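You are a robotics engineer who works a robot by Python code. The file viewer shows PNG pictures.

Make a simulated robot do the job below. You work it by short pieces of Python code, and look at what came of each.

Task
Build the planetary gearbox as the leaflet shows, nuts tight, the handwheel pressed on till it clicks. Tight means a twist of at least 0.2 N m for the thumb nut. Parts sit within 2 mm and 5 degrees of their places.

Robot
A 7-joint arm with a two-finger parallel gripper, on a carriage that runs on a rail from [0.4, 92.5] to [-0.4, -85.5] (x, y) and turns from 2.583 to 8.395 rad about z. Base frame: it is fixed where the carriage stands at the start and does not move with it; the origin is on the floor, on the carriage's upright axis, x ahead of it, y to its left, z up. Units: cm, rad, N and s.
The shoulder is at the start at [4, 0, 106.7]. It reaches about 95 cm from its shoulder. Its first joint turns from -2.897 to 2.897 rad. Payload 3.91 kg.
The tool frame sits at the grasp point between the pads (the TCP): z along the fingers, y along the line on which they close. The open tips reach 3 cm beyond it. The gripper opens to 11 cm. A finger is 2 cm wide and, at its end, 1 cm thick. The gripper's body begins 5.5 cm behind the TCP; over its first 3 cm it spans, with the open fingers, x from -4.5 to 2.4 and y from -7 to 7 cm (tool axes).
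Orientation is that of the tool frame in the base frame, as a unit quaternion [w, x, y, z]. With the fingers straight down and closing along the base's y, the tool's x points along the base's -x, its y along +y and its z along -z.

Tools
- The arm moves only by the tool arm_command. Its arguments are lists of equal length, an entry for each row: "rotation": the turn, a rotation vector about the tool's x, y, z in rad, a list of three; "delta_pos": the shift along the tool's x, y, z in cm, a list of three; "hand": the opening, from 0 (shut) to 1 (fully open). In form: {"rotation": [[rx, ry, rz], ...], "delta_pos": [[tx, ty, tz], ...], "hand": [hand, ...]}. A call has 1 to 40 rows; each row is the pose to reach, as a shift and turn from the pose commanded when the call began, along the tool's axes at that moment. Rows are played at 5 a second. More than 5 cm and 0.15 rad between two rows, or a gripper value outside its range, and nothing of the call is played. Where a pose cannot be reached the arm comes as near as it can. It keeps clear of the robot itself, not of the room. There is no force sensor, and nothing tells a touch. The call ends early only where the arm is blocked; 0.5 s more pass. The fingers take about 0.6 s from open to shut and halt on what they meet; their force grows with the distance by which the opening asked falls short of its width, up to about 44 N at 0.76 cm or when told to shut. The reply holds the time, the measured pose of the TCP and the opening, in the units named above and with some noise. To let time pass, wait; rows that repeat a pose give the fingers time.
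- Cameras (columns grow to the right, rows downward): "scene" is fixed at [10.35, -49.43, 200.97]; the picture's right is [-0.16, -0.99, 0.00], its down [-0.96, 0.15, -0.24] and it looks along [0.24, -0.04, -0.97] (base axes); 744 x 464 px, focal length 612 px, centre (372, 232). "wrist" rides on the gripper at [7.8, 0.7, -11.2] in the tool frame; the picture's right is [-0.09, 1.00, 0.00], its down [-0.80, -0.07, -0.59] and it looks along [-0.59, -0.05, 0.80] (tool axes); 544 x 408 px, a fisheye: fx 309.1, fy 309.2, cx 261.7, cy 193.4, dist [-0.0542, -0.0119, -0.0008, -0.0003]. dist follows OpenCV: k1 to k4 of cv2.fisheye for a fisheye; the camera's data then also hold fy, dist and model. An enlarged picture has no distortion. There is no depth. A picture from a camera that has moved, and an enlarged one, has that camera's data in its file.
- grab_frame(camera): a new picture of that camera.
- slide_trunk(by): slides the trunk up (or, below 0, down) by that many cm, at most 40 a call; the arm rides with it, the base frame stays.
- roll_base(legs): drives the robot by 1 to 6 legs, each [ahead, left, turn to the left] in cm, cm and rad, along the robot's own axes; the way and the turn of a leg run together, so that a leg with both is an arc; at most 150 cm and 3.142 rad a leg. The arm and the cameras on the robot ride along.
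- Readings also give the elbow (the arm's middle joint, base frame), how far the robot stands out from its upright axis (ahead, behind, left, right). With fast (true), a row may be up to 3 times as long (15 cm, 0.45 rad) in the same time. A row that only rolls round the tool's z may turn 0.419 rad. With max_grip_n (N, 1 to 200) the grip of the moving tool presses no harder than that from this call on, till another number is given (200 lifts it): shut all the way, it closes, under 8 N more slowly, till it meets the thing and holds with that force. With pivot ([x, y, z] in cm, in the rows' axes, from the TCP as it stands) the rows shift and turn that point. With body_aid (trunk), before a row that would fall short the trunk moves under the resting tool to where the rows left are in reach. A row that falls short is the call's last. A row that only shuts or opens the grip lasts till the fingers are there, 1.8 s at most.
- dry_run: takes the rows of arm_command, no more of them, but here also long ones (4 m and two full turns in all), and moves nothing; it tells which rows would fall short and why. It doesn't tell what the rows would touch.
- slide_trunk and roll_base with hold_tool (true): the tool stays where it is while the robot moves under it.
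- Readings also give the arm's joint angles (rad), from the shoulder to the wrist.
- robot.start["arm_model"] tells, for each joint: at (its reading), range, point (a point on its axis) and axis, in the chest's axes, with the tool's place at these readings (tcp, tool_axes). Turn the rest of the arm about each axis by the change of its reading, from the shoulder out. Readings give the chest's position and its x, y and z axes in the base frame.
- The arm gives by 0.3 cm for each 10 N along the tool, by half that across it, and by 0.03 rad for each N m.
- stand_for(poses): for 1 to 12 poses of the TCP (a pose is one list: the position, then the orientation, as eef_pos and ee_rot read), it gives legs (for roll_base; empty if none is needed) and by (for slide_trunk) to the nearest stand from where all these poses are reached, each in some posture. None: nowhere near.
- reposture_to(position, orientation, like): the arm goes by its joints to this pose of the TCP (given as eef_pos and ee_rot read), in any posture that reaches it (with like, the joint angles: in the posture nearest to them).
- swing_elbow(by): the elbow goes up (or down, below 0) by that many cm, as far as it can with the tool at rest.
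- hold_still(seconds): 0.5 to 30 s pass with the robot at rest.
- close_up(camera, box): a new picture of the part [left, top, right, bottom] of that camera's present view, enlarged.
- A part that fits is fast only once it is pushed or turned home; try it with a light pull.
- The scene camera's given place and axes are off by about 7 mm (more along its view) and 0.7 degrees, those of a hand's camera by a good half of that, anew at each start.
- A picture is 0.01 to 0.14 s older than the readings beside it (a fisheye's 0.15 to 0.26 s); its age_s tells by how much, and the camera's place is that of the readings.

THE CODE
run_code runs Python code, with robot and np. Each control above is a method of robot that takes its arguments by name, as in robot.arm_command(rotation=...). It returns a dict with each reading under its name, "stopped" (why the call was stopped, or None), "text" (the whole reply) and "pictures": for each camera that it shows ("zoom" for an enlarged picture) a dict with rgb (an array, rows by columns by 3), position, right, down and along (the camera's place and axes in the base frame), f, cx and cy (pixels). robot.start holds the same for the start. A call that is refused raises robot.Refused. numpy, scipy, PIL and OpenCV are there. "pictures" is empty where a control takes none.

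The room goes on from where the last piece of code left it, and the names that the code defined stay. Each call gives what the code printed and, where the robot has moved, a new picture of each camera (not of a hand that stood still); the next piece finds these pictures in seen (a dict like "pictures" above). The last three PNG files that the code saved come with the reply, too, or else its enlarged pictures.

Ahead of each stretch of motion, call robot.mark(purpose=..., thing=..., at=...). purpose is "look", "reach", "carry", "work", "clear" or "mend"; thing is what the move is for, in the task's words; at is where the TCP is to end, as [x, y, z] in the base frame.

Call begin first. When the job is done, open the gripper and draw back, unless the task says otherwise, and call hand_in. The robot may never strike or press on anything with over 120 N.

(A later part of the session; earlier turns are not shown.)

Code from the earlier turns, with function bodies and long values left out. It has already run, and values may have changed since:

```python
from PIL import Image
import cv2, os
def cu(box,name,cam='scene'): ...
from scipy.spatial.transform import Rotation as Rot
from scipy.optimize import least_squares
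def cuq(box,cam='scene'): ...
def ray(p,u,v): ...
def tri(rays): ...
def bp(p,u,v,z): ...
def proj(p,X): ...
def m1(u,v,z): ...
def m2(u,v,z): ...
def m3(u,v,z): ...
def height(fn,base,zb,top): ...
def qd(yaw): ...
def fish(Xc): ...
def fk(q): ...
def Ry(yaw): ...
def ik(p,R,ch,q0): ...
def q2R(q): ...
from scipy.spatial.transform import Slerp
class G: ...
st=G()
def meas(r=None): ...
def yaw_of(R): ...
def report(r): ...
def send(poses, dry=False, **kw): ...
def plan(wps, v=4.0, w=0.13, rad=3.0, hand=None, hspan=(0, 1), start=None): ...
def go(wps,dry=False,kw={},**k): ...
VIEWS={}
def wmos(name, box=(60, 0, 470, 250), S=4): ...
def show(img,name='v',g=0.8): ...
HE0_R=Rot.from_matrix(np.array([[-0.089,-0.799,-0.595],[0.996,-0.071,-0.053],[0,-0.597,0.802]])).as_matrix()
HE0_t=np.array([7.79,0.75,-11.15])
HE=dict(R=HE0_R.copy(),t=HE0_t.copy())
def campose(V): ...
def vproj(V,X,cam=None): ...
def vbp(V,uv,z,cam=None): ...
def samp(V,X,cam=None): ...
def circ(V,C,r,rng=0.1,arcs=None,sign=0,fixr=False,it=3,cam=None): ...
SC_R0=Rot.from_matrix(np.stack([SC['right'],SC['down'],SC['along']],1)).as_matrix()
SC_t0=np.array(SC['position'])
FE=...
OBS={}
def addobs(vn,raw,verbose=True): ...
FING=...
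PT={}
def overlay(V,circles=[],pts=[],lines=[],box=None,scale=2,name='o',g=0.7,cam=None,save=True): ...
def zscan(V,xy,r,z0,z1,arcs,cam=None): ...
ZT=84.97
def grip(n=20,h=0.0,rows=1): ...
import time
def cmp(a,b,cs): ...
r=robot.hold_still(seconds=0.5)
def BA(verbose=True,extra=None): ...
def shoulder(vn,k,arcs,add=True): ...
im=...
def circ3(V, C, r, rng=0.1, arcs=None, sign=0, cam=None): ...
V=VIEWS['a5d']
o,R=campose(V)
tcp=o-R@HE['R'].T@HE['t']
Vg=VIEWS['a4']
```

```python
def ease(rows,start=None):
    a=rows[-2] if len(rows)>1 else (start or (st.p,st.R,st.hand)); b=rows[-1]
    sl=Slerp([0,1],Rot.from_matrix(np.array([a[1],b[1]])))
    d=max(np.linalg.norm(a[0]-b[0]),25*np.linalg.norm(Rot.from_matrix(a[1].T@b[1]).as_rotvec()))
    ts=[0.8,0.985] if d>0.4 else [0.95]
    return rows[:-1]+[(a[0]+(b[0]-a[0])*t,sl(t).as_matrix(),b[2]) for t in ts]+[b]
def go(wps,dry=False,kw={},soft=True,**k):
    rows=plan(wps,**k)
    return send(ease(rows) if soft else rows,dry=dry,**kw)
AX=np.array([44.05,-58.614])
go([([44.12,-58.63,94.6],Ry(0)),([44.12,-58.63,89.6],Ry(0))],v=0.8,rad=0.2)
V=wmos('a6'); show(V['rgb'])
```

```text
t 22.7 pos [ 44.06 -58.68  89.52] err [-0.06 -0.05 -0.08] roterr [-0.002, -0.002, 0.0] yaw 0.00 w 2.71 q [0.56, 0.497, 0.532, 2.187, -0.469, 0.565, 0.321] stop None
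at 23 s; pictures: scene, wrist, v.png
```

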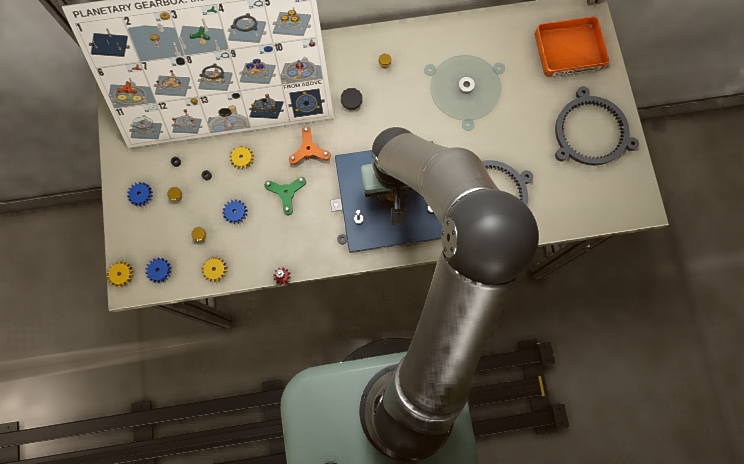

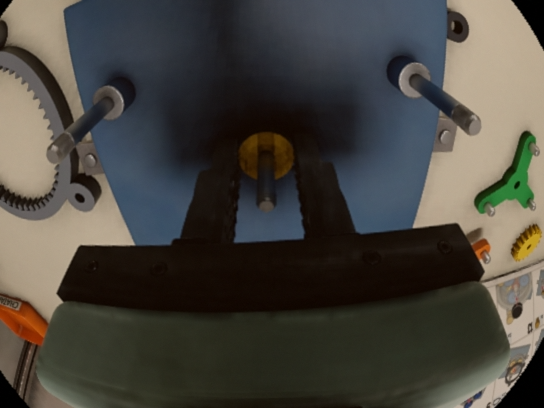

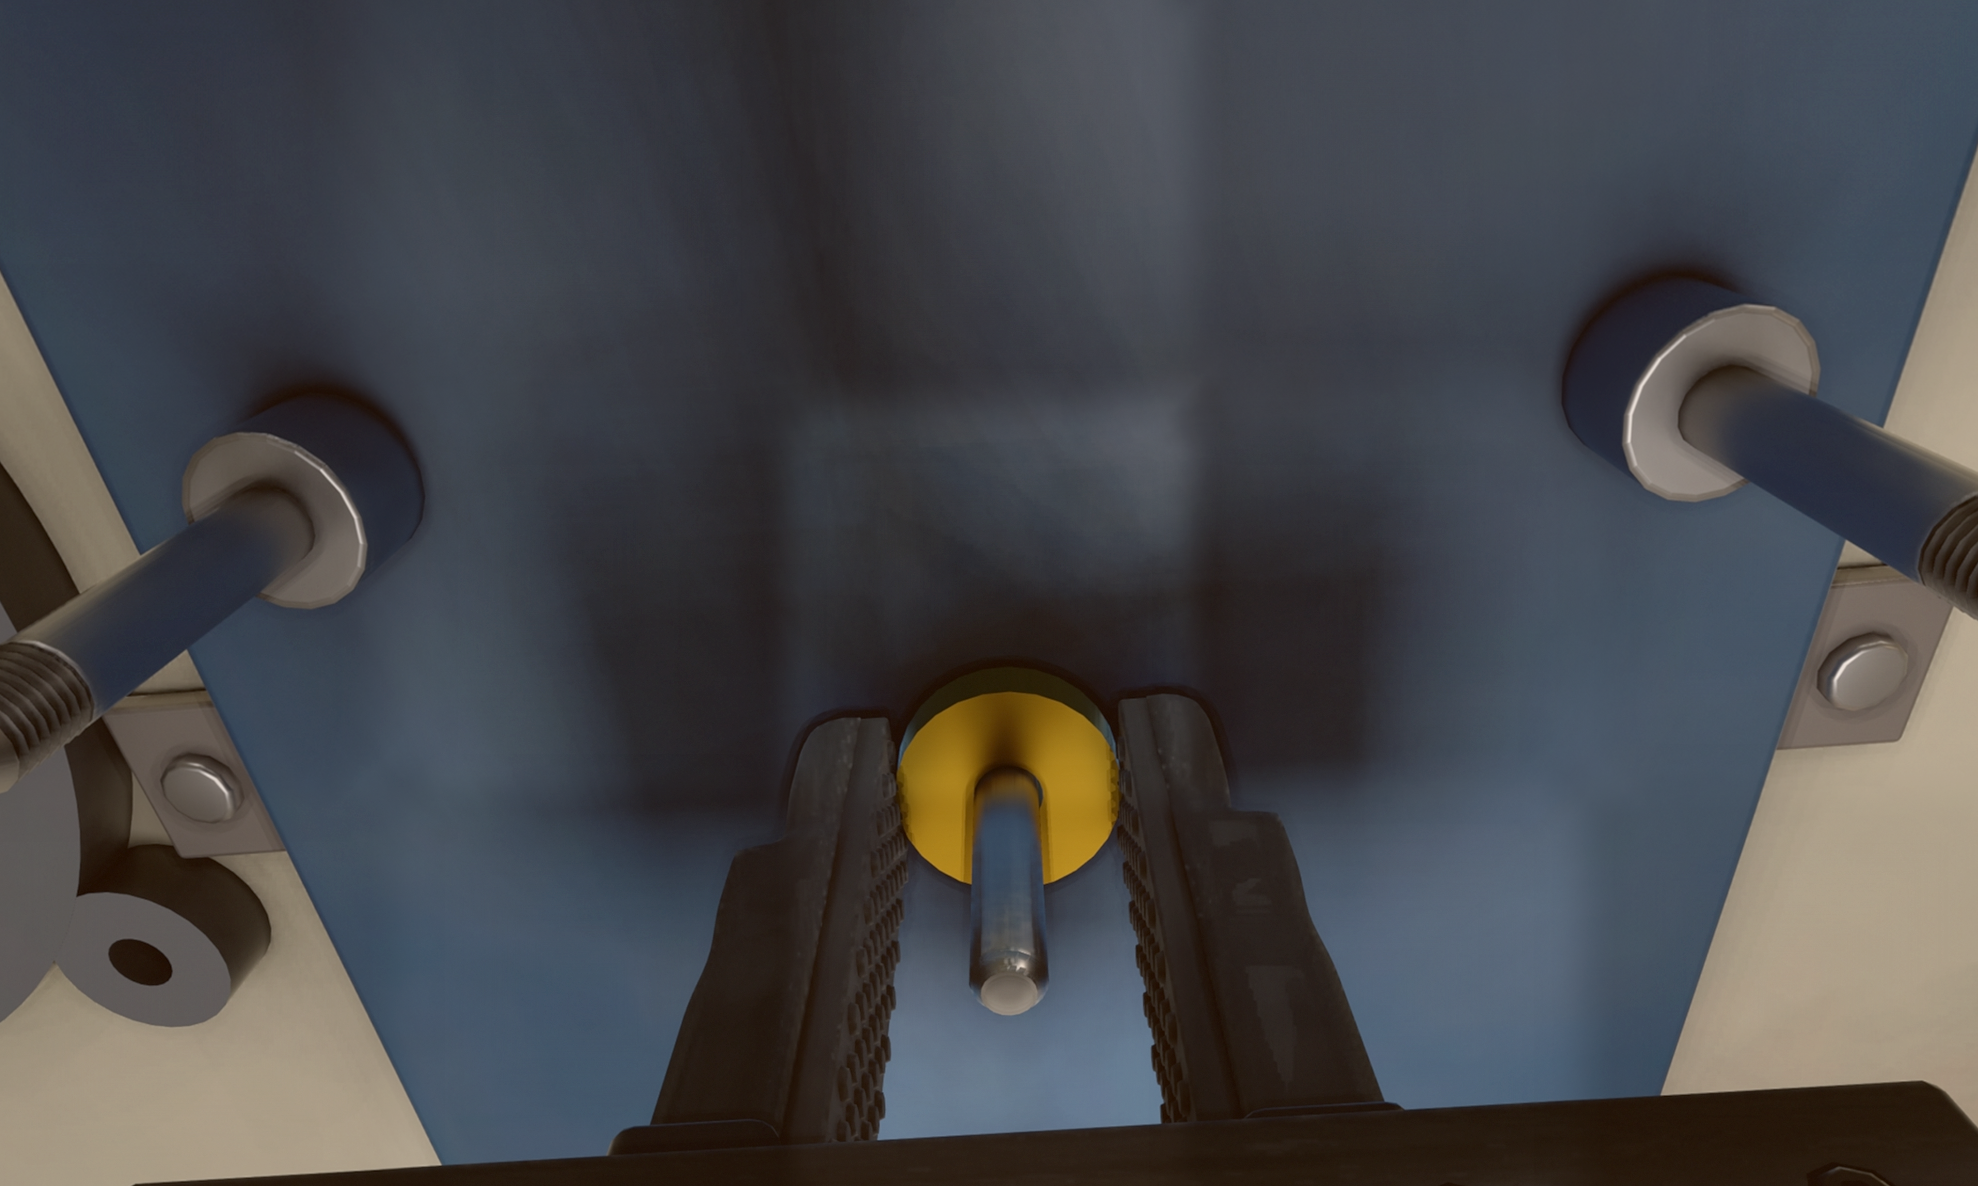

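```python
addobs('a6',dict(ax=(1008,993),r1a=(140,962),boltB=(1867,671),boltC=(197,786)))
def U(deg): return np.array([np.cos(np.radians(deg)),np.sin(np.radians(deg)),0])
def Y(deg): return Ry(np.radians(deg))
def P3(xy,z): return np.array([xy[0],xy[1],z],float)
robot.mark(purpose='clear',thing='brass washer',at=[44.1,-58.6,97.5])
send([(st.p.copy(),st.R.copy(),3.6/11)])
gc=np.mean([PT[k] for k in('gp0','gp1','gp2')],0); ga=np.degrees(np.arctan2(*(PT['gp1']-gc)[1::-1])); print(gc,ga)
tg=P3(gc+2.5*U(ga),91.5)
robot.mark(purpose='reach',thing='green carrier',at=P3(tg,88.2).tolist())
go([(P3(st.p,98),Y(0)),(P3(tg,98),Y(ga)),(tg,Y(ga))],rad=2.5)
V=wmos('b0'); show(V['rgb'])
```

```text
a6 ax [0.746 0.228] r 0.277 e 0.0017
a6 r1a [0.062 0.182] r 0.425 e 0.0016
t 23.3 pos [ 44.04 -58.68  89.5 ] err [-0.08 -0.05 -0.1 ] roterr [0.0, -0.002, 0.0] yaw 0.00 w 3.58 q [0.562, 0.497, 0.532, 2.187, -0.469, 0.565, 0.319] stop None
[ 48.224 -38.141  86.906] 57.99351264872664
t 26.6 pos [ 49.62 -36.05  91.56] err [ 0.071 -0.029  0.06 ] roterr [-0.0017, -0.001, 0.0001] yaw 58.00 w 3.58 q [0.202, 0.702, 0.77, 1.881, -0.656, 0.833, -0.098] stop None
at 27 s; pictures: scene, wrist, v.png
```

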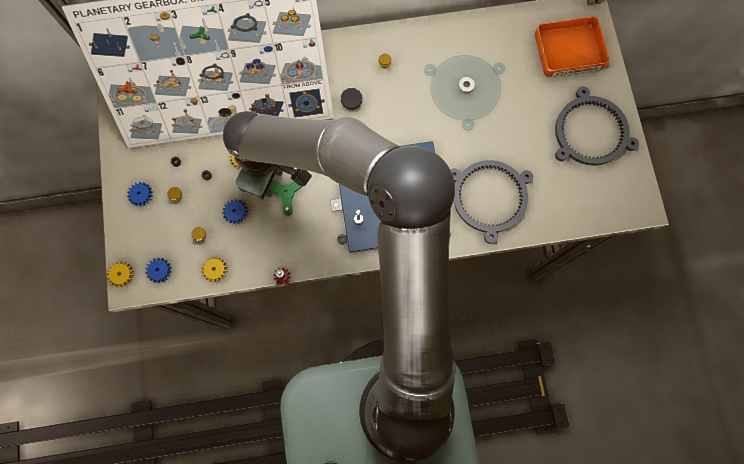

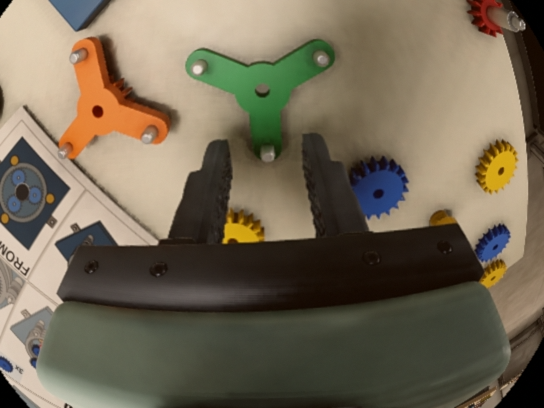

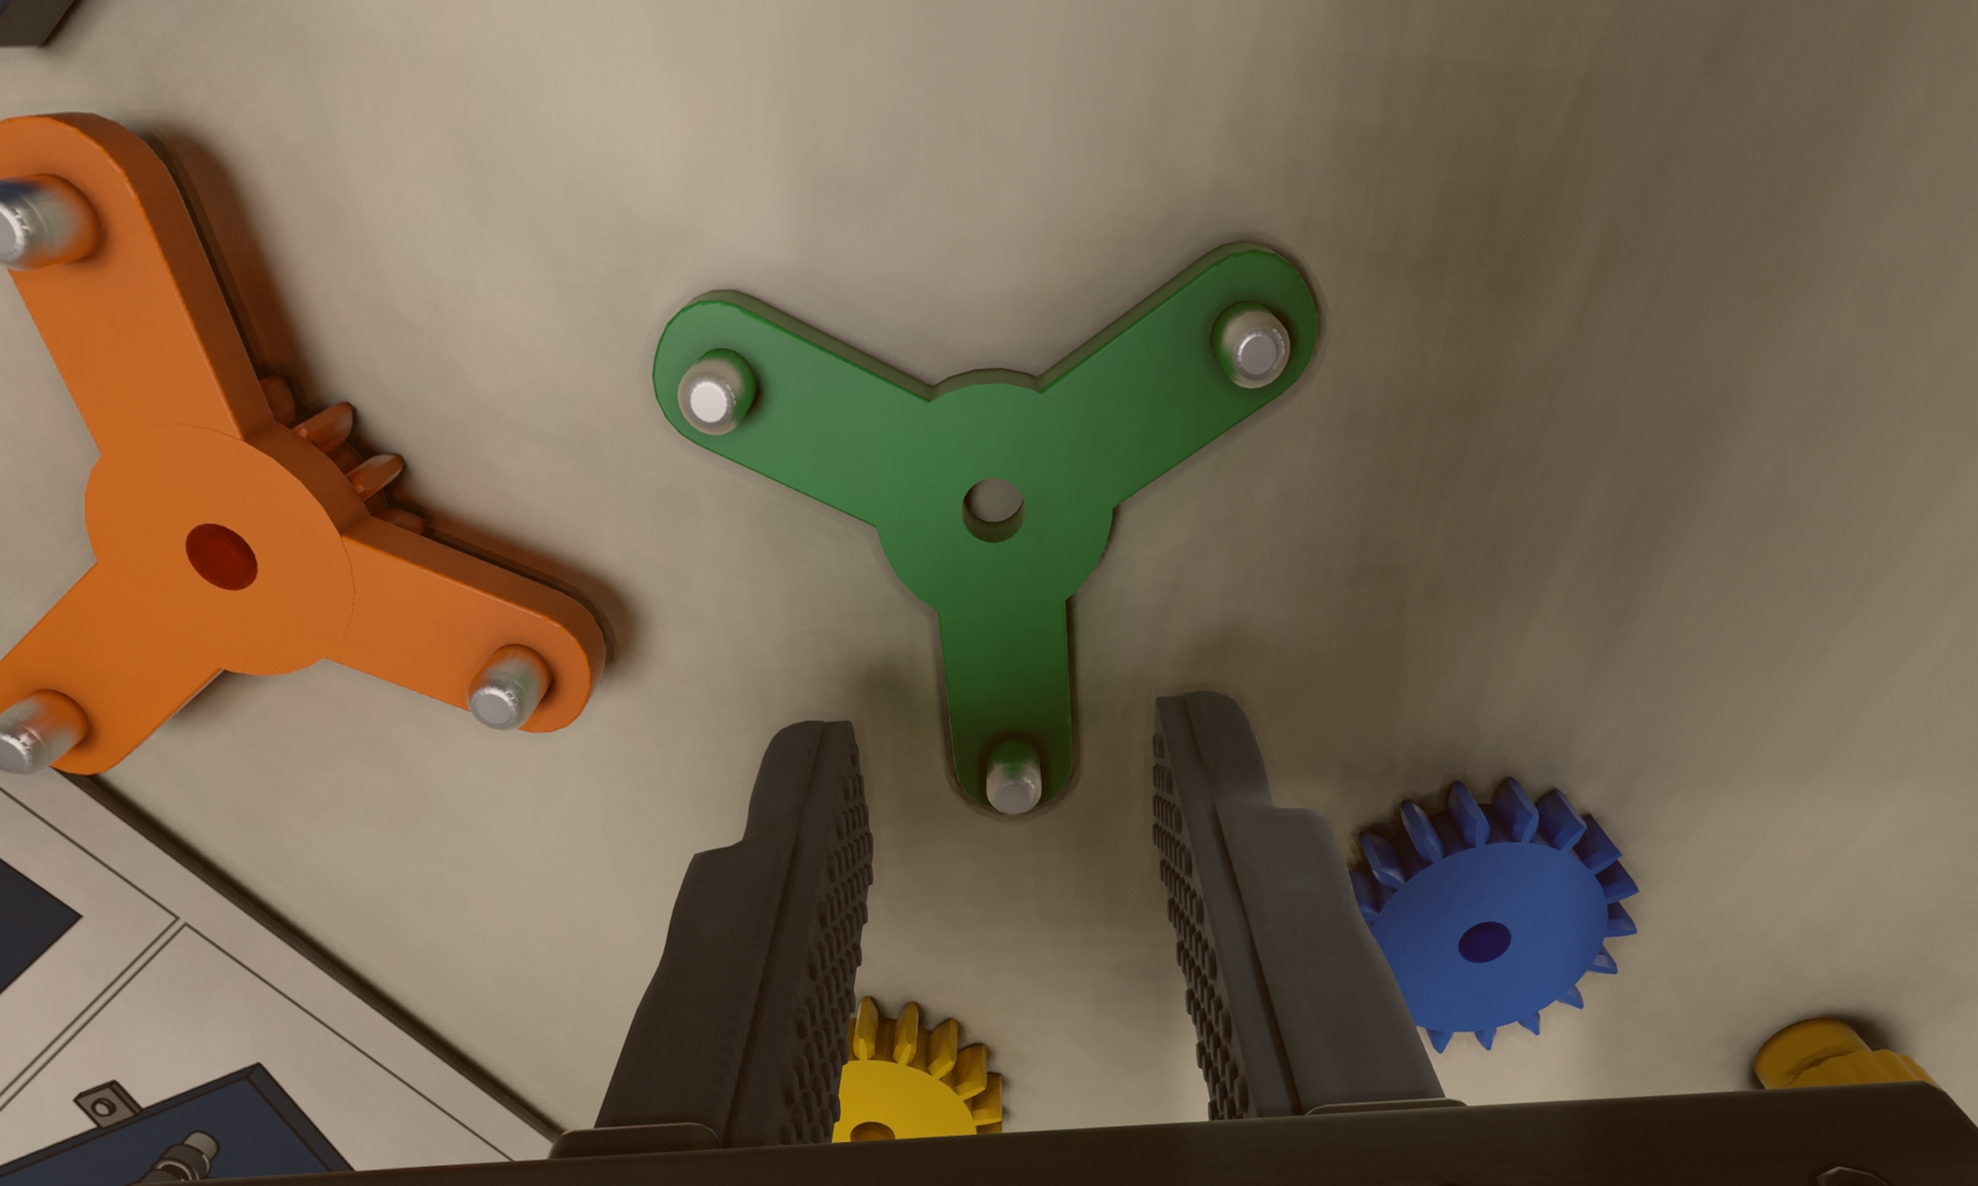

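```python
FE.update(o=(2.25,.42),b1=(1.22,.42),y1=(1.22,.42),op0=(3.25,0),op1=(3.25,0),op2=(3.25,0))
ZT=85.0
addobs('b0',dict(g=(993,510),o=(221,556),b1=(1485,942),gp0=(1259,355),gp1=(1014,795),gp2=(708,401),op1=(491,706),op2=(6,239),op0=(11,753)))
s=BA(True)
V=VIEWS['b0']
print('g hole',zscan(V,PT['g'],.42,84.6,85.7,[(20,100)]), 'hub',circ(V,PT['g'],1.6,0.1,arcs=[(-25,20),(95,140),(215,260)])[:3])
```

```text
b0 g [0.059 0.48 ] r 0.423 e 0.0018
b0 o [0.354 1.022] r 0.418 e 0.0015
b0 b1 [-0.761  0.154] r 0.415 e 0.0001
S0 rms 0.54 [('gp0', [-1.2, -0.9]), ('op1', [-0.5, -1.8]), ('op2', [-1.2, -1.3]), ('boltC', [1.3, 1.6])]
a0 rms 0.73 [('gp1', [0.2, 2.3]), ('op2', [2.2, -0.0]), ('boltB', [-0.9, -1.5])]
a1 rms 0.69 [('gp1', [-0.4, 1.8]), ('op2', [2.3, 0.7])]
a2 rms 0.49 []
a3 rms 0.00 []
a5 rms 1.03 [('gp2', [2.1, -2.4])]
a4 rms 0.22 []
a5d rms 0.07 []
a6 rms 0.81 [('boltC', [0.0, 2.2])]
b0 rms 1.34 [('gp0', [-1.1, -1.1]), ('op1', [2.7, 1.9]), ('op2', [-1.2, -3.0]), ('op0', [1.6, -1.8])]
HE [-0.1344, -0.2349, 0.2827, 0.0047, 0.0054, 0.0001] [0.0363, 0.0276, 0.0528, 0.0014, 0.0014, 0.0013]
SC [-0.231  0.556  0.889 -0.001  0.008 -0.006] [0.22  0.247 0.165 0.002 0.002 0.001]
finger [ 0.946 -0.946  3.     0.085] [0.014 0.014 0.01  0.018]
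a0 [-0.1336, 0.0231, -0.0774, 0.001, -0.0001, -0.0006]
a1 [0.0011, 0.0144, -0.1118, 0.0001, -0.0008, 0.0]
a2 [0.018, 0.0967, 0.038, -0.0011, 0.0, -0.0009]
a3 [-0.0293, -0.0227, -0.0755, -0.0, 0.0, 0.0]
a5 [-0.0297, -0.0356, 0.4363, 0.0005, 0.0014, 0.0013]
a4 [-0.0257, 0.0017, -0.0097, 0.0001, 0.0, -0.0003]
a5d [0.0211, -0.0295, -0.0314, -0.0001, 0.0003, -0.0001]
a6 [0.026, 0.0227, 0.1501, -0.0003, -0.0003, -0.001]
b0 [-0.0211, -0.012, 0.0383, 0.0008, 0.0006, 0.0]
ax [ 44.064 -58.67   91.047] [0.04  0.022 0.065]
b1 [ 45.98  -27.689  85.992] [0.036 0.036 0.069]
b2 [ 36.758 -11.844  85.992] [0.049 0.057 0.069]
b3 [52.664 -9.49  85.992] [0.055 0.062 0.069]
boltB [ 44.135 -47.495  85.513] [0.035 0.022 0.066]
boltC [ 43.929 -69.966  85.513] [0.052 0.042 0.066]
cov [ 64.69  -77.799  87.   ] [0.953 0.507 2.   ]
g [ 48.264 -38.163  85.753] [0.034 0.025 0.065]
gp0 [ 44.512 -38.002  86.791] [0.033 0.025 0.063]
gp1 [ 50.265 -34.993  86.791] [0.034 0.026 0.063]
gp2 [ 50.004 -41.488  86.792] [0.034 0.025 0.063]
o [ 56.154 -43.889  87.086] [0.051 0.028 0.078]
op0 [ 59.969 -43.96   88.041] [0.044 0.033 0.068]
op1 [ 54.426 -40.567  88.037] [0.045 0.027 0.068]
op2 [ 54.255 -47.049  88.037] [0.045 0.027 0.068]
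r1a [ 46.35  -71.679  86.159] [0.056 0.046 0.082]
r1b [ 43.563 -85.845  86.159] [0.07  0.071 0.082]
r1c [ 32.7   -76.35   86.159] [0.055 0.055 0.082]
r2a [  59.491 -101.388   86.159] [0.102 0.11  0.082]
r2b [  46.929 -108.472   86.159] [0.098 0.125 0.082]
r2c [ 47.082 -94.022  86.159] [0.081 0.089 0.082]
red [ 31.737 -35.196  89.416] [0.034 0.051 0.208]
s1 [ 58.301 -17.125  85.812] [0.056 0.055 0.069]
s2 [ 54.423 -22.923  85.812] [0.049 0.045 0.069]
s3 [ 37.028 -47.656  85.812] [0.032 0.023 0.069]
stA [ 52.374 -58.752  92.887] [0.046 0.026 0.06 ]
stB [ 39.975 -51.435  92.887] [0.034 0.019 0.06 ]
stC [ 39.839 -65.829  92.886] [0.044 0.03  0.06 ]
w [ 39.882 -40.945  85.579] [0.038 0.021 0.085]
y1 [ 57.014 -30.305  85.992] [0.045 0.037 0.069]
y2 [ 35.188 -22.481  85.992] [0.038 0.043 0.069]
y3 [37.201 -4.555 85.992] [0.057 0.067 0.069]
g hole [(np.float64(84.9), np.float64(0.139))] hub (array([ 48.264, -38.162,  85.753]), np.float64(1.5914200953676219), np.float64(0.002962419595588406))
at 27 s; pictures: none, as the robot has not moved
```

```python
import inspect
src=inspect.getsource(BA) if False else None
CFG=dict(rc=None,so=0.05)
def BA(verbose=True,extra=None):
    same=[(['y1','y2','y3','b1','b2','b3'],.005),(['gp0','gp1','gp2'],.005),(['op0','op1','op2'],CFG['so']),(['stA','stB','stC'],.005),(['shA','shB','shC'],.005),(['s1','s2','s3'],.005),(['boltB','boltC'],.005),(['r1a','r1b','r1c','r2a','r2b','r2c'],.005)]
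    tris=[(['gp0','gp1','gp2'],CFG['rc']),(['op0','op1','op2'],CFG['rc']),(['stA','stB','stC'],None)]
    names=sorted({k for v in OBS.values() for k in v}); wv=[v for v in OBS if not VIEWS[v].get('scene')]
    P0=[]
    for k in names:
        if k in PT and abs(PT[k][2]-ZT-FE[k][0])<1: P0.append(PT[k])
        else:
            vn=[v for v in OBS if k in OBS[v]][0]; P0.append(vbp(VIEWS[vn],OBS[vn][k][0],ZT+FE[k][0])[0])
    x0=np.r_[np.zeros(12),1,-1,3,0.05,np.zeros(6*len(wv)),np.ravel(P0)]
    n0=16+6*len(wv); zpri=np.array([ZT+FE[k][0] for k in names])
    def unpack(x):
        heR=Rot.from_rotvec(x[3:6]).as_matrix()@HE0_R; het=HE0_t+x[:3]
        cams={v:(SC_t0+x[6:9],Rot.from_rotvec(x[9:12]).as_matrix()@SC_R0) for v in OBS if VIEWS[v].get('scene')}
        dR=Rot.from_rotvec(x[16:n0].reshape(-1,6)[:,3:]).as_matrix()
        for i,v in enumerate(wv):
            d=x[16+6*i:22+6*i]; V=VIEWS[v]; R=dR[i]@V['R']
            cams[v]=(V['p']+d[:3]+R@het,R@heR)
        return het,heR,cams,dict(zip(names,x[n0:].reshape(-1,3)))
    def f(x,dbg=False):
        het,heR,cams,pts=unpack(x); res=[x[:3]/0.4,x[3:6]/0.007,x[6:9]/0.7,x[9:12]/0.012,[(x[12]+x[13])/0.02,(x[15]-.05)/0.05,(x[14]-3)/0.01],(x[n0+2::3]-zpri)/2]
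        for i,v in enumerate(wv):
            d=x[16+6*i:22+6*i]; res+=[d[:3]/VIEWS[v].get('sig',0.03),d[3:]/VIEWS[v].get('sigr',0.0012)]
        for v in OBS:
            ks=list(OBS[v]); 
            if not ks: continue
            e=vproj(VIEWS[v],np.array([pts[k] for k in ks]),cams[v])-np.array([OBS[v][k][0] for k in ks])
            res.append((e/np.array([OBS[v][k][1] for k in ks])[:,None]).ravel())
            if dbg: print(v,'rms %.2f'%np.sqrt((e**2).mean()),[(k,ee.round(1).tolist()) for k,ee in zip(ks,e) if np.linalg.norm(ee)>1.5])
        for g,sg in same:
            z=np.array([pts[k][2] for k in g if k in pts])
            if len(z): res.append((z-z.mean())/sg)
        for g,r in tris:
            d=np.array([np.linalg.norm(pts[g[i]]-pts[g[i-1]]) for i in range(3)])/3**.5
            res.append((d-(r or d.mean()))/0.004)
            if dbg: print(g,d)
        res.append((pts['ax'][:2]-np.mean([pts[k][:2] for k in['stA','stB','stC']],0))/0.005)
        if extra: res.append(extra(pts))
        for s,far,w,uv in FING:
            X=np.array([x[12+far],(w/2+x[15])*(1 if s=='R' else -1),x[14]])
            e=vproj(VIEWS['a0'],X,(het,heR))[0]-uv; res.append(e/1.5)
        return np.concatenate(res)
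    s=least_squares(f,x0,loss='soft_l1',f_scale=2.0,x_scale='jac')
    het,heR,cams,pts=unpack(s.x); HE.update(t=het,R=heR); PT.update(pts)
    for v in cams: VIEWS[v]['cam']=cams[v]
    cov=np.linalg.inv(s.jac.T@s.jac); sd=np.sqrt(np.diag(cov))
    f(s.x,verbose)
    print('cost',s.cost,'HE',s.x[:6].round(4).tolist(),sd[:6].round(4).tolist());print('SC',s.x[6:12],sd[6:12]);print('finger',s.x[12:16],sd[12:16])
    if verbose:
        for i,v in enumerate(wv): print(v,s.x[16+6*i:22+6*i].round(4).tolist())
        for i,k in enumerate(names): print(k,pts[k],sd[n0+3*i:n0+3*i+3])
    return s
s=BA(True)
```

```text
S0 rms 0.55 [('op1', [0.2, -1.7]), ('op2', [-1.6, -1.4]), ('boltC', [1.5, 1.5])]
a0 rms 0.79 [('gp1', [0.9, 2.3]), ('op2', [2.6, 0.1]), ('boltB', [-0.9, -1.5])]
a1 rms 0.76 [('gp1', [0.3, 1.8]), ('op1', [-1.6, 0.8]), ('op2', [2.7, 0.8])]
a2 rms 0.55 []
a3 rms 0.01 []
a5 rms 0.78 [('gp2', [0.7, -2.3])]
a4 rms 0.27 []
a5d rms 0.07 []
a6 rms 0.77 [('boltC', [0.1, 2.0])]
b0 rms 0.75 [('op1', [2.1, 0.2]), ('op2', [-0.2, -1.6])]
['gp0', 'gp1', 'gp2'] [3.778 3.773 3.776]
['op0', 'op1', 'op2'] [3.73  3.73  3.729]
['stA', 'stB', 'stC'] [8.322 8.324 8.321]
cost 66.71815529458958 HE [-0.1217, -0.2274, 0.2882, 0.0052, 0.0046, 0.0001] [0.0363, 0.0283, 0.0526, 0.0015, 0.0014, 0.0013]
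SC [-0.372  0.571  0.988 -0.001  0.007 -0.006] [0.22  0.251 0.191 0.002 0.002 0.001]
finger [ 0.947 -0.946  3.     0.085] [0.014 0.014 0.01  0.018]
a0 [-0.1487, 0.0344, -0.0651, 0.0012, 0.0001, -0.0005]
a1 [-0.0129, 0.0253, -0.1, 0.0004, -0.0006, 0.0001]
a2 [0.0144, 0.1053, 0.0361, -0.0009, 0.0002, -0.0009]
a3 [-0.0314, -0.0145, -0.0842, -0.0, 0.0, 0.0]
a5 [-0.0292, -0.0469, 0.4406, 0.0003, 0.0013, 0.0012]
a4 [-0.0278, 0.0096, -0.015, 0.0002, 0.0, -0.0003]
a5d [0.0221, -0.0412, -0.0275, -0.0002, 0.0003, -0.0002]
a6 [0.0309, 0.0072, 0.1497, -0.0003, -0.0003, -0.001]
b0 [-0.0088, -0.0075, 0.0396, 0.0008, 0.0, 0.0002]
ax [ 44.073 -58.684  91.037] [0.042 0.025 0.067]
b1 [ 45.996 -27.662  85.966] [0.036 0.042 0.071]
b2 [ 36.758 -11.801  85.966] [0.049 0.067 0.072]
b3 [52.69  -9.439 85.966] [0.056 0.074 0.072]
boltB [ 44.151 -47.498  85.488] [0.036 0.022 0.069]
boltC [ 43.948 -70.006  85.488] [0.053 0.047 0.07 ]
cov [ 64.733 -77.84   87.   ] [0.955 0.508 2.   ]
g [ 48.287 -38.151  85.724] [0.035 0.027 0.068]
gp0 [ 44.52  -37.983  86.742] [0.033 0.028 0.067]
gp1 [ 50.309 -34.951  86.74 ] [0.038 0.033 0.067]
gp2 [ 50.047 -41.487  86.742] [0.038 0.026 0.067]
o [ 56.187 -43.885  87.07 ] [0.054 0.028 0.08 ]
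op0 [ 59.96  -43.95   88.108] [0.057 0.033 0.076]
op1 [ 54.449 -40.579  88.013] [0.049 0.031 0.078]
op2 [ 54.285 -47.037  88.026] [0.047 0.027 0.07 ]
r1a [ 46.365 -71.711  86.153] [0.058 0.052 0.085]
r1b [ 43.575 -85.893  86.153] [0.071 0.08  0.085]
r1c [ 32.696 -76.384  86.153] [0.056 0.063 0.085]
r2a [  59.531 -101.463   86.153] [0.107 0.121 0.085]
r2b [  46.949 -108.552   86.153] [0.101 0.138 0.085]
r2c [ 47.101 -94.082  86.153] [0.084 0.1   0.085]
red [ 31.73  -35.181  89.394] [0.034 0.053 0.209]
s1 [ 58.337 -17.082  85.789] [0.058 0.064 0.071]
s2 [ 54.453 -22.889  85.789] [0.051 0.053 0.071]
s3 [ 37.03  -47.657  85.789] [0.032 0.023 0.071]
stA [ 52.395 -58.766  92.873] [0.05  0.028 0.061]
stB [ 39.978 -51.44   92.873] [0.034 0.02  0.061]
stC [ 39.843 -65.853  92.872] [0.045 0.035 0.061]
w [ 39.889 -40.938  85.553] [0.038 0.022 0.087]
y1 [ 57.05  -30.279  85.966] [0.048 0.042 0.072]
y2 [ 35.187 -22.453  85.966] [0.037 0.05  0.072]
y3 [37.202 -4.502 85.966] [0.056 0.08  0.072]
at 27 s; pictures: none, as the robot has not moved
```

```python
ims=[]
for vn in ['S0','a0','a1','b0']:
    row=[]
    for k in ['gp0','gp1','gp2','op1','op2','boltB']:
        if k not in OBS[vn]: row.append(np.zeros((300,300,3),np.uint8)); continue
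        V=VIEWS[vn]; uv=OBS[vn][k][0]; C=vbp(V,uv,PT[k][2])[0]; c=np.round(uv).astype(int)
        im=overlay(V,[(C,.25),(PT[k],.25)],box=[c[0]-25,c[1]-25,c[0]+25,c[1]+25],scale=6,save=False,g=1)
        z=np.zeros((300,300,3),np.uint8); z[:im.shape[0],:im.shape[1]]=im; row.append(z)
    ims.append(np.hstack(row))
Image.fromarray(np.vstack(ims)).save('o.png')
```

```text
at 27 s; pictures: o.png
```

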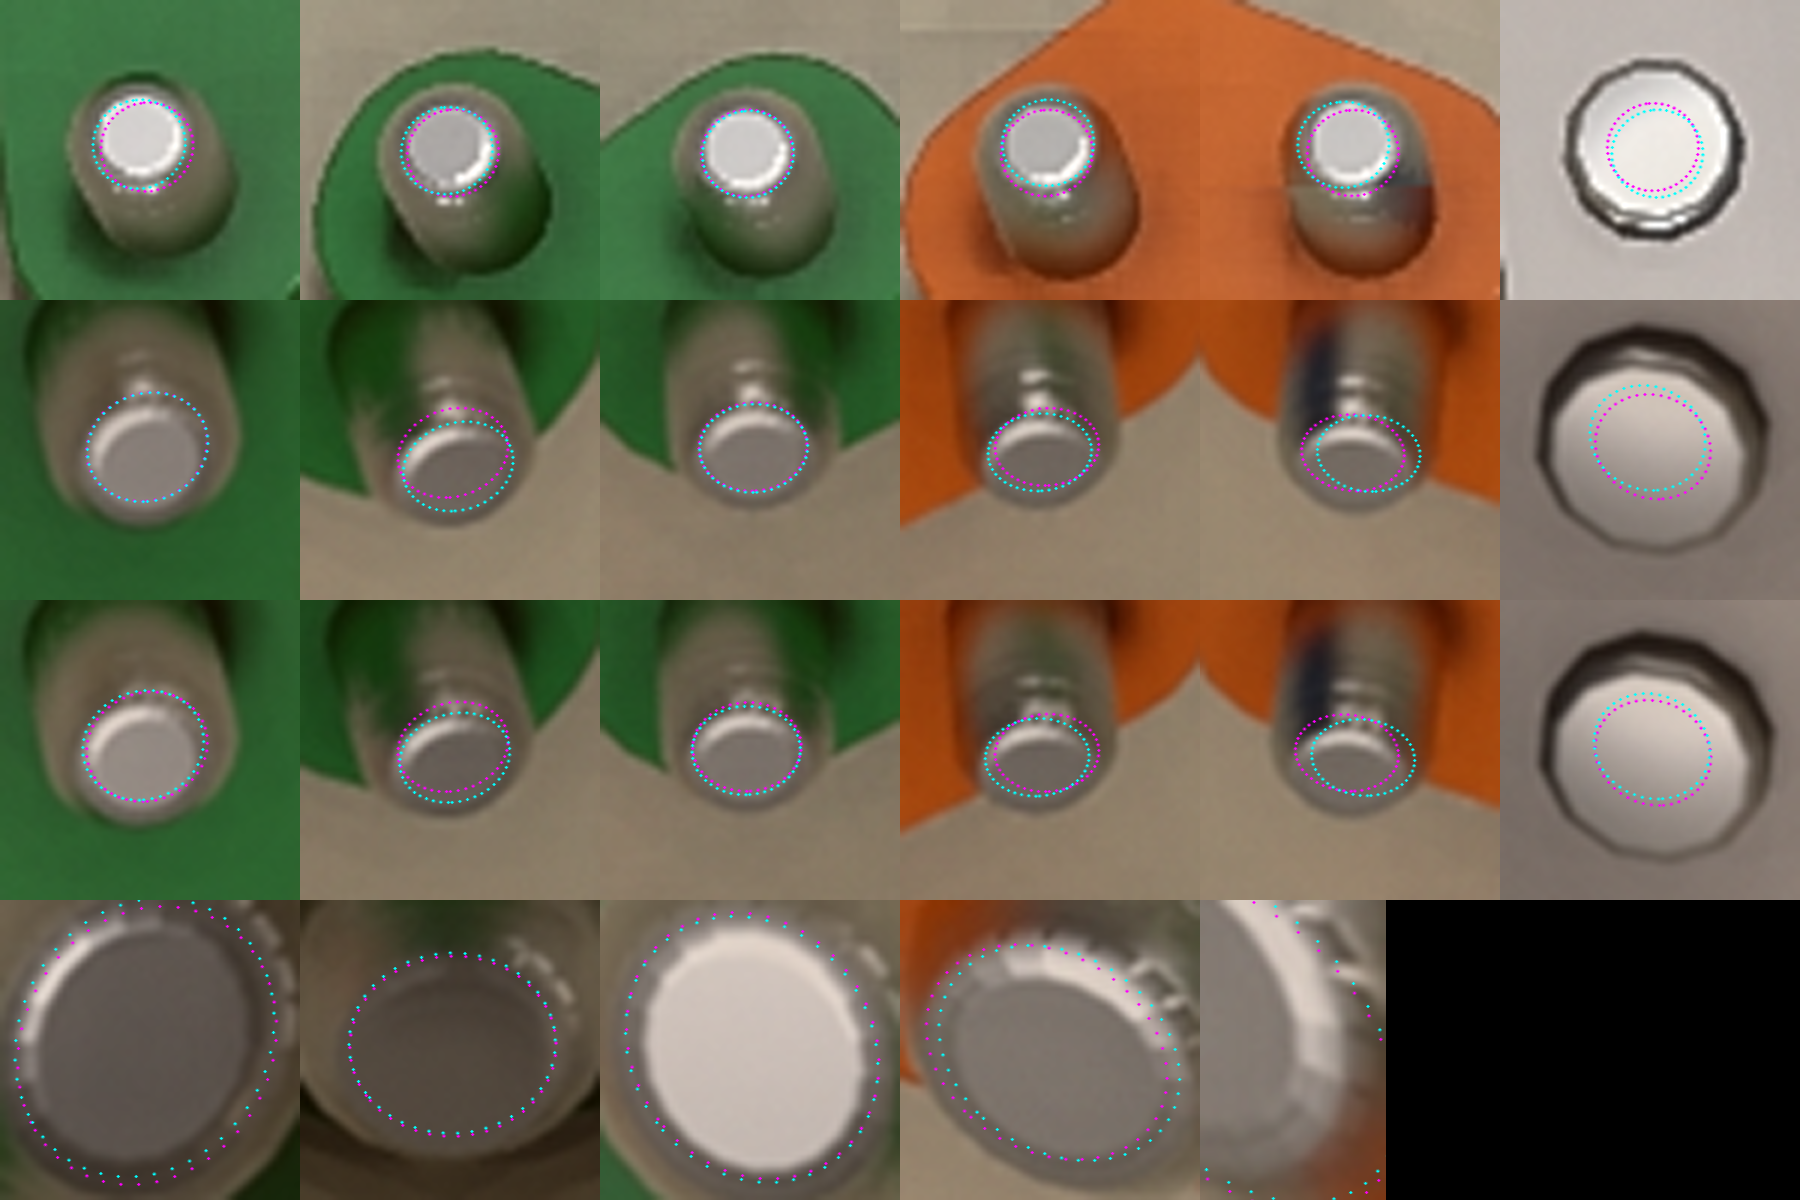

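```python
for k in ['op0','op1','op2','o']: OBS['b0'].pop(k)
VIEWS['a6']['sig']=0.1
CFG.update(rc=3.75,so=0.02)
s=BA(True)
```

```text
S0 rms 0.42 [('gp0', [-1.3, -0.9]), ('boltC', [1.6, 1.4])]
a0 rms 0.58 [('gp1', [0.4, 2.2]), ('boltB', [-0.9, -1.5])]
a1 rms 0.50 [('gp1', [-0.2, 1.7])]
a2 rms 0.55 []
a3 rms 0.00 []
a5 rms 0.79 [('gp2', [0.8, -2.4])]
a4 rms 0.09 []
a5d rms 0.06 []
a6 rms 0.72 [('boltC', [0.2, 1.9])]
b0 rms 0.54 []
['gp0', 'gp1', 'gp2'] [3.754 3.748 3.752]
['op0', 'op1', 'op2'] [3.75  3.75  3.751]
['stA', 'stB', 'stC'] [8.292 8.294 8.292]
cost 45.17458643033349 HE [-0.1014, -0.2316, 0.298, 0.0052, 0.0032, -0.0004] [0.0377, 0.0302, 0.054, 0.0015, 0.0016, 0.0014]
SC [-0.413  0.47   0.583  0.     0.006 -0.005] [0.233 0.251 0.168 0.002 0.002 0.001]
finger [ 0.948 -0.947  3.     0.085] [0.014 0.014 0.01  0.018]
a0 [-0.14, 0.0275, -0.0804, 0.0006, 0.0, -0.0008]
a1 [-0.0053, 0.0156, -0.1157, -0.0001, -0.0007, -0.0001]
a2 [0.0312, 0.089, 0.0586, -0.0012, 0.0002, -0.0013]
a3 [-0.0061, -0.0331, -0.0503, 0.0, -0.0, 0.0]
a5 [-0.0211, -0.0021, 0.4617, 0.0006, 0.0013, 0.0013]
a4 [-0.0042, -0.0103, 0.0041, -0.0001, 0.0, 0.0]
a5d [0.0309, 0.0032, -0.0057, -0.0001, 0.0003, -0.0002]
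a6 [0.0446, 0.0542, 0.2022, -0.0001, -0.0003, -0.0009]
b0 [-0.0218, -0.0146, 0.052, 0.0011, 0.0004, 0.0005]
ax [ 44.053 -58.635  91.123] [0.043 0.025 0.065]
b1 [ 45.971 -27.725  86.057] [0.036 0.036 0.071]
b2 [ 36.756 -11.928  86.057] [0.05  0.056 0.071]
b3 [52.636 -9.557 86.057] [0.057 0.062 0.071]
boltB [ 44.13  -47.488  85.597] [0.038 0.024 0.065]
boltC [ 43.938 -69.908  85.596] [0.057 0.047 0.066]
cov [ 64.697 -77.726  87.   ] [0.959 0.507 2.   ]
g [ 48.258 -38.174  85.818] [0.035 0.026 0.066]
gp0 [ 44.51  -38.014  86.844] [0.034 0.026 0.063]
gp1 [ 50.259 -34.999  86.843] [0.034 0.027 0.063]
gp2 [ 50.002 -41.492  86.845] [0.035 0.026 0.063]
o [ 56.128 -43.881  87.186] [0.051 0.03  0.078]
op0 [ 59.835 -43.957  88.216] [0.047 0.04  0.076]
op1 [ 54.288 -40.576  88.21 ] [0.05  0.03  0.075]
op2 [ 54.135 -47.071  88.218] [0.048 0.029 0.071]
r1a [ 46.34  -71.596  86.273] [0.062 0.049 0.082]
r1b [ 43.565 -85.717  86.273] [0.077 0.074 0.082]
r1c [ 32.727 -76.254  86.273] [0.062 0.058 0.082]
r2a [  59.463 -101.213   86.273] [0.111 0.115 0.082]
r2b [  46.932 -108.267   86.273] [0.108 0.129 0.082]
r2c [ 47.079 -93.867  86.273] [0.09  0.093 0.082]
red [ 31.745 -35.232  89.511] [0.035 0.052 0.21 ]
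s1 [ 58.278 -17.164  85.858] [0.058 0.056 0.07 ]
s2 [ 54.406 -22.957  85.858] [0.051 0.047 0.07 ]
s3 [ 37.043 -47.655  85.858] [0.035 0.025 0.069]
stA [ 52.345 -58.714  92.936] [0.049 0.028 0.06 ]
stB [ 39.969 -51.42   92.935] [0.036 0.021 0.059]
stC [ 39.841 -65.781  92.935] [0.048 0.033 0.06 ]
w [ 39.894 -40.954  85.622] [0.04  0.022 0.085]
y1 [ 56.995 -30.323  86.058] [0.046 0.039 0.071]
y2 [ 35.192 -22.546  86.058] [0.038 0.043 0.071]
y3 [37.195 -4.654 86.057] [0.058 0.067 0.071]
at 27 s; pictures: none, as the robot has not moved
```

```python
ZT=85.03; AX=PT['ax'][:2].copy(); BA0=np.degrees(np.mean([np.arctan2(*(PT['st'+k][:2]-AX)[::-1])-np.radians(a) for k,a in zip('ABC',(0,120,-120))])); print(AX,BA0)
go([(P3(st.p,88.12),Y(57.8))],v=1.5)
grip(30)
V=wmos('b1')
def tcp_of(V):
    o,R=campose(V); Rt=R@HE['R'].T; return o-Rt@HE['t'],Rt
def to_tool(V,X):
    p,R=tcp_of(V); return (np.array(X)-p)@R
def from_tool(V,X):
    p,R=tcp_of(V); return np.array(X)@R.T+p
C=circ(V,PT['g'],.42,0.12); print(C[:3],to_tool(V,C[0])); gh=to_tool(V,C[0])
show(V['rgb'])
```

```text
[ 44.053 -58.635] -0.5155833019999388
t 28.0 pos [ 49.55 -35.94  88.1 ] err [ 0.001  0.081 -0.02 ] roterr [-0.0018, -0.001, 0.0035] yaw 58.00 w 3.58 q [0.175, 0.761, 0.731, 1.892, -0.721, 0.775, -0.049] stop None
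t 29.0 pos [ 49.55 -35.94  88.09] err [ 0.001  0.081 -0.03 ] roterr [-0.0018, -0.001, 0.0035] yaw 58.00 w 1.68 q [0.175, 0.761, 0.731, 1.892, -0.721, 0.775, -0.049] stop None
(array([ 48.216, -38.044,  85.818]), np.float64(0.4277446957638934), np.float64(0.00158191572891761)) [2.489 0.02  2.274]
at 29 s; pictures: scene, wrist, v.png
```

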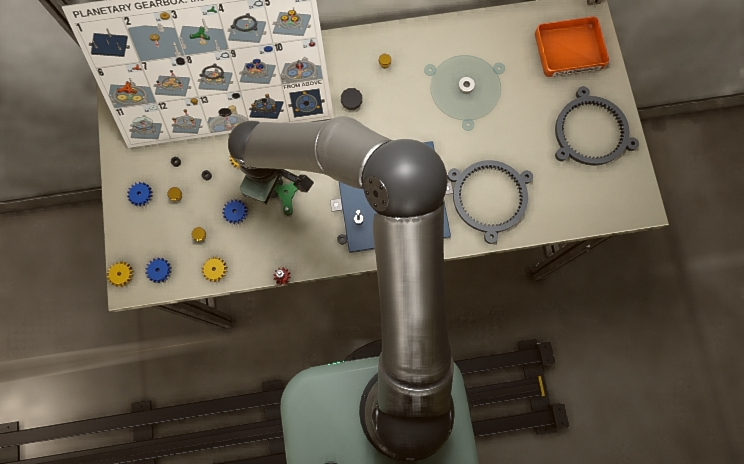

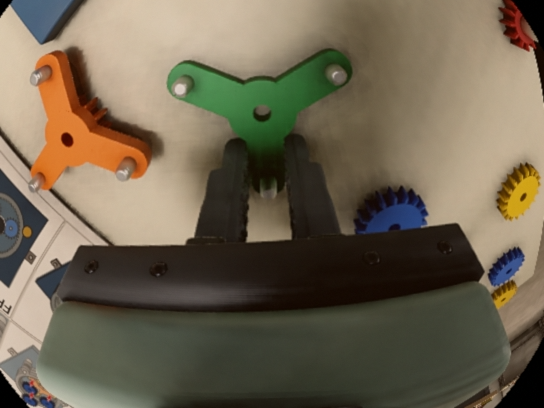

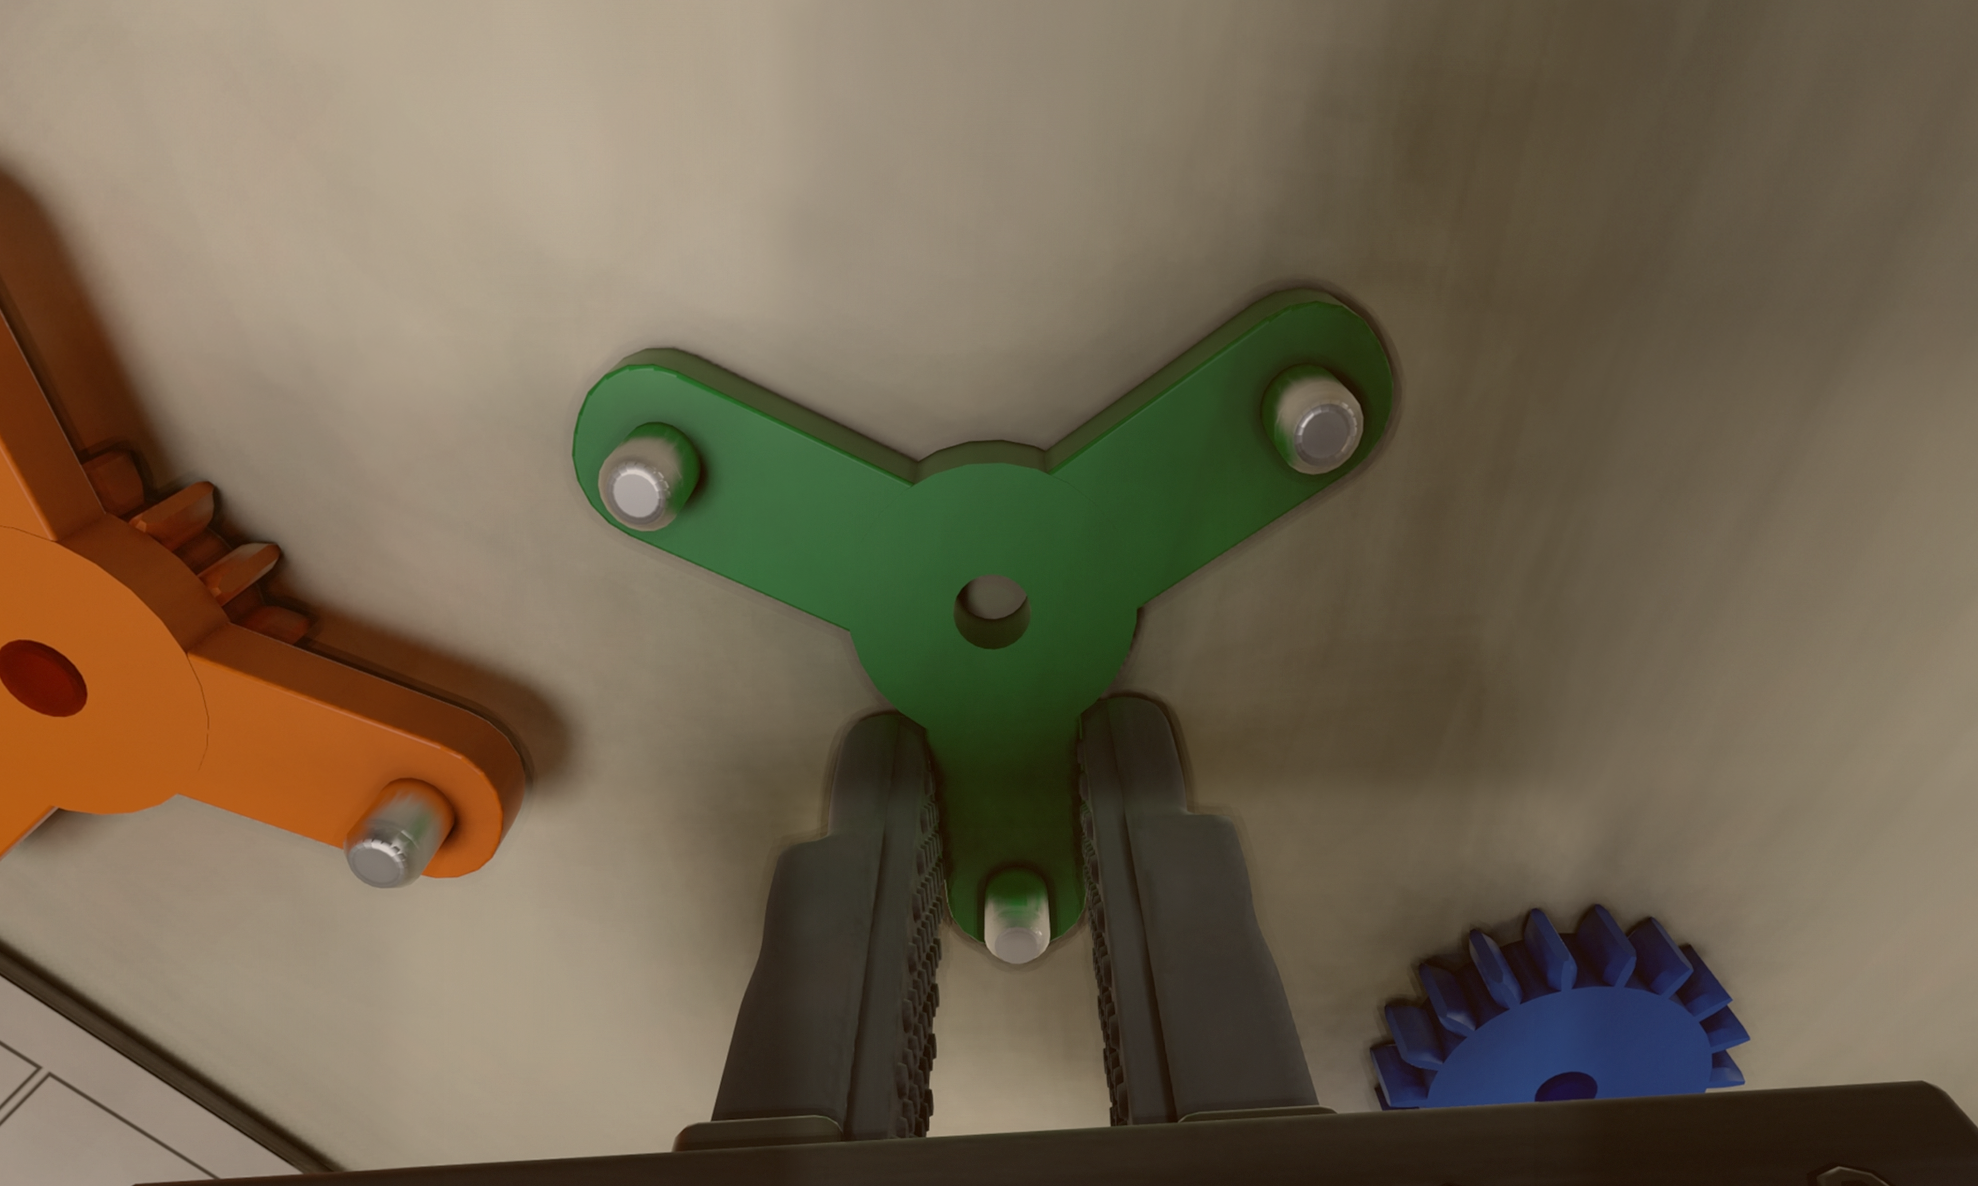

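```python
def locate(V,feats,rng=0.15,verbose=True,sig=0.04):
    # feats: list of (name,C,r,arcs); refines V['cam'] against known circles
    V.pop('cam',None)
    for it in range(2):
        ob=[]
        for n,C,r,arcs in feats:
            uv=vproj(V,C)[0]
            if not(20<uv[0]<V['rgb'].shape[1]-20 and 20<uv[1]<V['rgb'].shape[0]-20): continue
            best=None
            offs=[(0,0)] if it else [(a,b) for a in(0,-.08,.08) for b in (0,-.08,.08)]
            for o in offs:
                C2,r2,e,_=circ(V,np.array(C)+[*o,0],r,0.07,arcs=arcs)
                sc=e+0.3*abs(r2-r)
                if best is None or sc<best[0]: best=(sc,C2,r2,e)
            sc,C2,r2,e=best
            ok=e<0.008 and abs(r2-r)<0.02+0.01*r
            if verbose and it: print(' ',n,(C2-C)[:2],'r %.3f e %.4f'%(r2,e),ok)
            if ok: ob.append((C,vproj(V,C2)[0]))
        def cam(x):
            R=Rot.from_rotvec(x[3:]).as_matrix()@V['R']; return V['p']+x[:3]+R@HE['t'],R@HE['R']
        def f(x):
            return np.concatenate([x[:3]/sig,x[3:]/0.0015]+[(vproj(V,C,cam(x))[0]-uv)/0.7 for C,uv in ob])
        s=least_squares(f,np.zeros(6),loss='soft_l1',f_scale=2); V['cam']=cam(s.x)
    if verbose: print(' located with',len(ob),'corr',s.x.round(4).tolist(),'tcp',tcp_of(V)[0],'tcp-cmd',tcp_of(V)[0]-V['pc'])
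STUDS=lambda:[('st'+k,PT['st'+k],.3,None) for k in 'ABC']
robot.mark(purpose='carry',thing='green carrier',at=P3(P3(AX,0)+2.49*U(BA0),90.1).tolist())
tg=P3(P3(AX,0)+2.49*U(BA0),94.7)+[0.03,0,0]
go([(P3(st.p,98),st.R),(P3(tg,98),Y(BA0)),(tg,Y(BA0))],rad=2)
V=wmos('b2'); show(V['rgb'])
locate(V,STUDS()+[('r1a',PT['r1a'],.425,None),('s3',PT['s3'],.435,None)])
C=circ(V,from_tool(V,gh),.42,0.12); print(C[:3],C[0][:2]-AX,to_tool(V,C[0]))
```

```text
t 32.3 pos [ 46.57 -58.66  94.88] err [-0.002 -0.002  0.18 ] roterr [-0.0, -0.002, -0.001] yaw -0.57 w 1.68 q [0.616, 0.442, 0.613, 2.086, -0.38, 0.721, 0.251] stop None
  stB [0.002 0.002] r 0.302 e 0.0034 True
  stC [-0.001 -0.002] r 0.302 e 0.0031 True
  r1a [-0.001 -0.002] r 0.429 e 0.0015 True
 located with 3 corr [-0.0519, 0.0311, -0.1755, 0.0002, -0.0007, 0.0019] tcp [ 46.518 -58.629  94.704] tcp-cmd [-0.054  0.029  0.004]
(array([ 44.038, -58.592,  92.423]), np.float64(0.42959224233719034), np.float64(0.0018988004400866954)) [-0.015  0.043] [2.487 0.016 2.274]
at 32 s; pictures: scene, wrist, v.png
```

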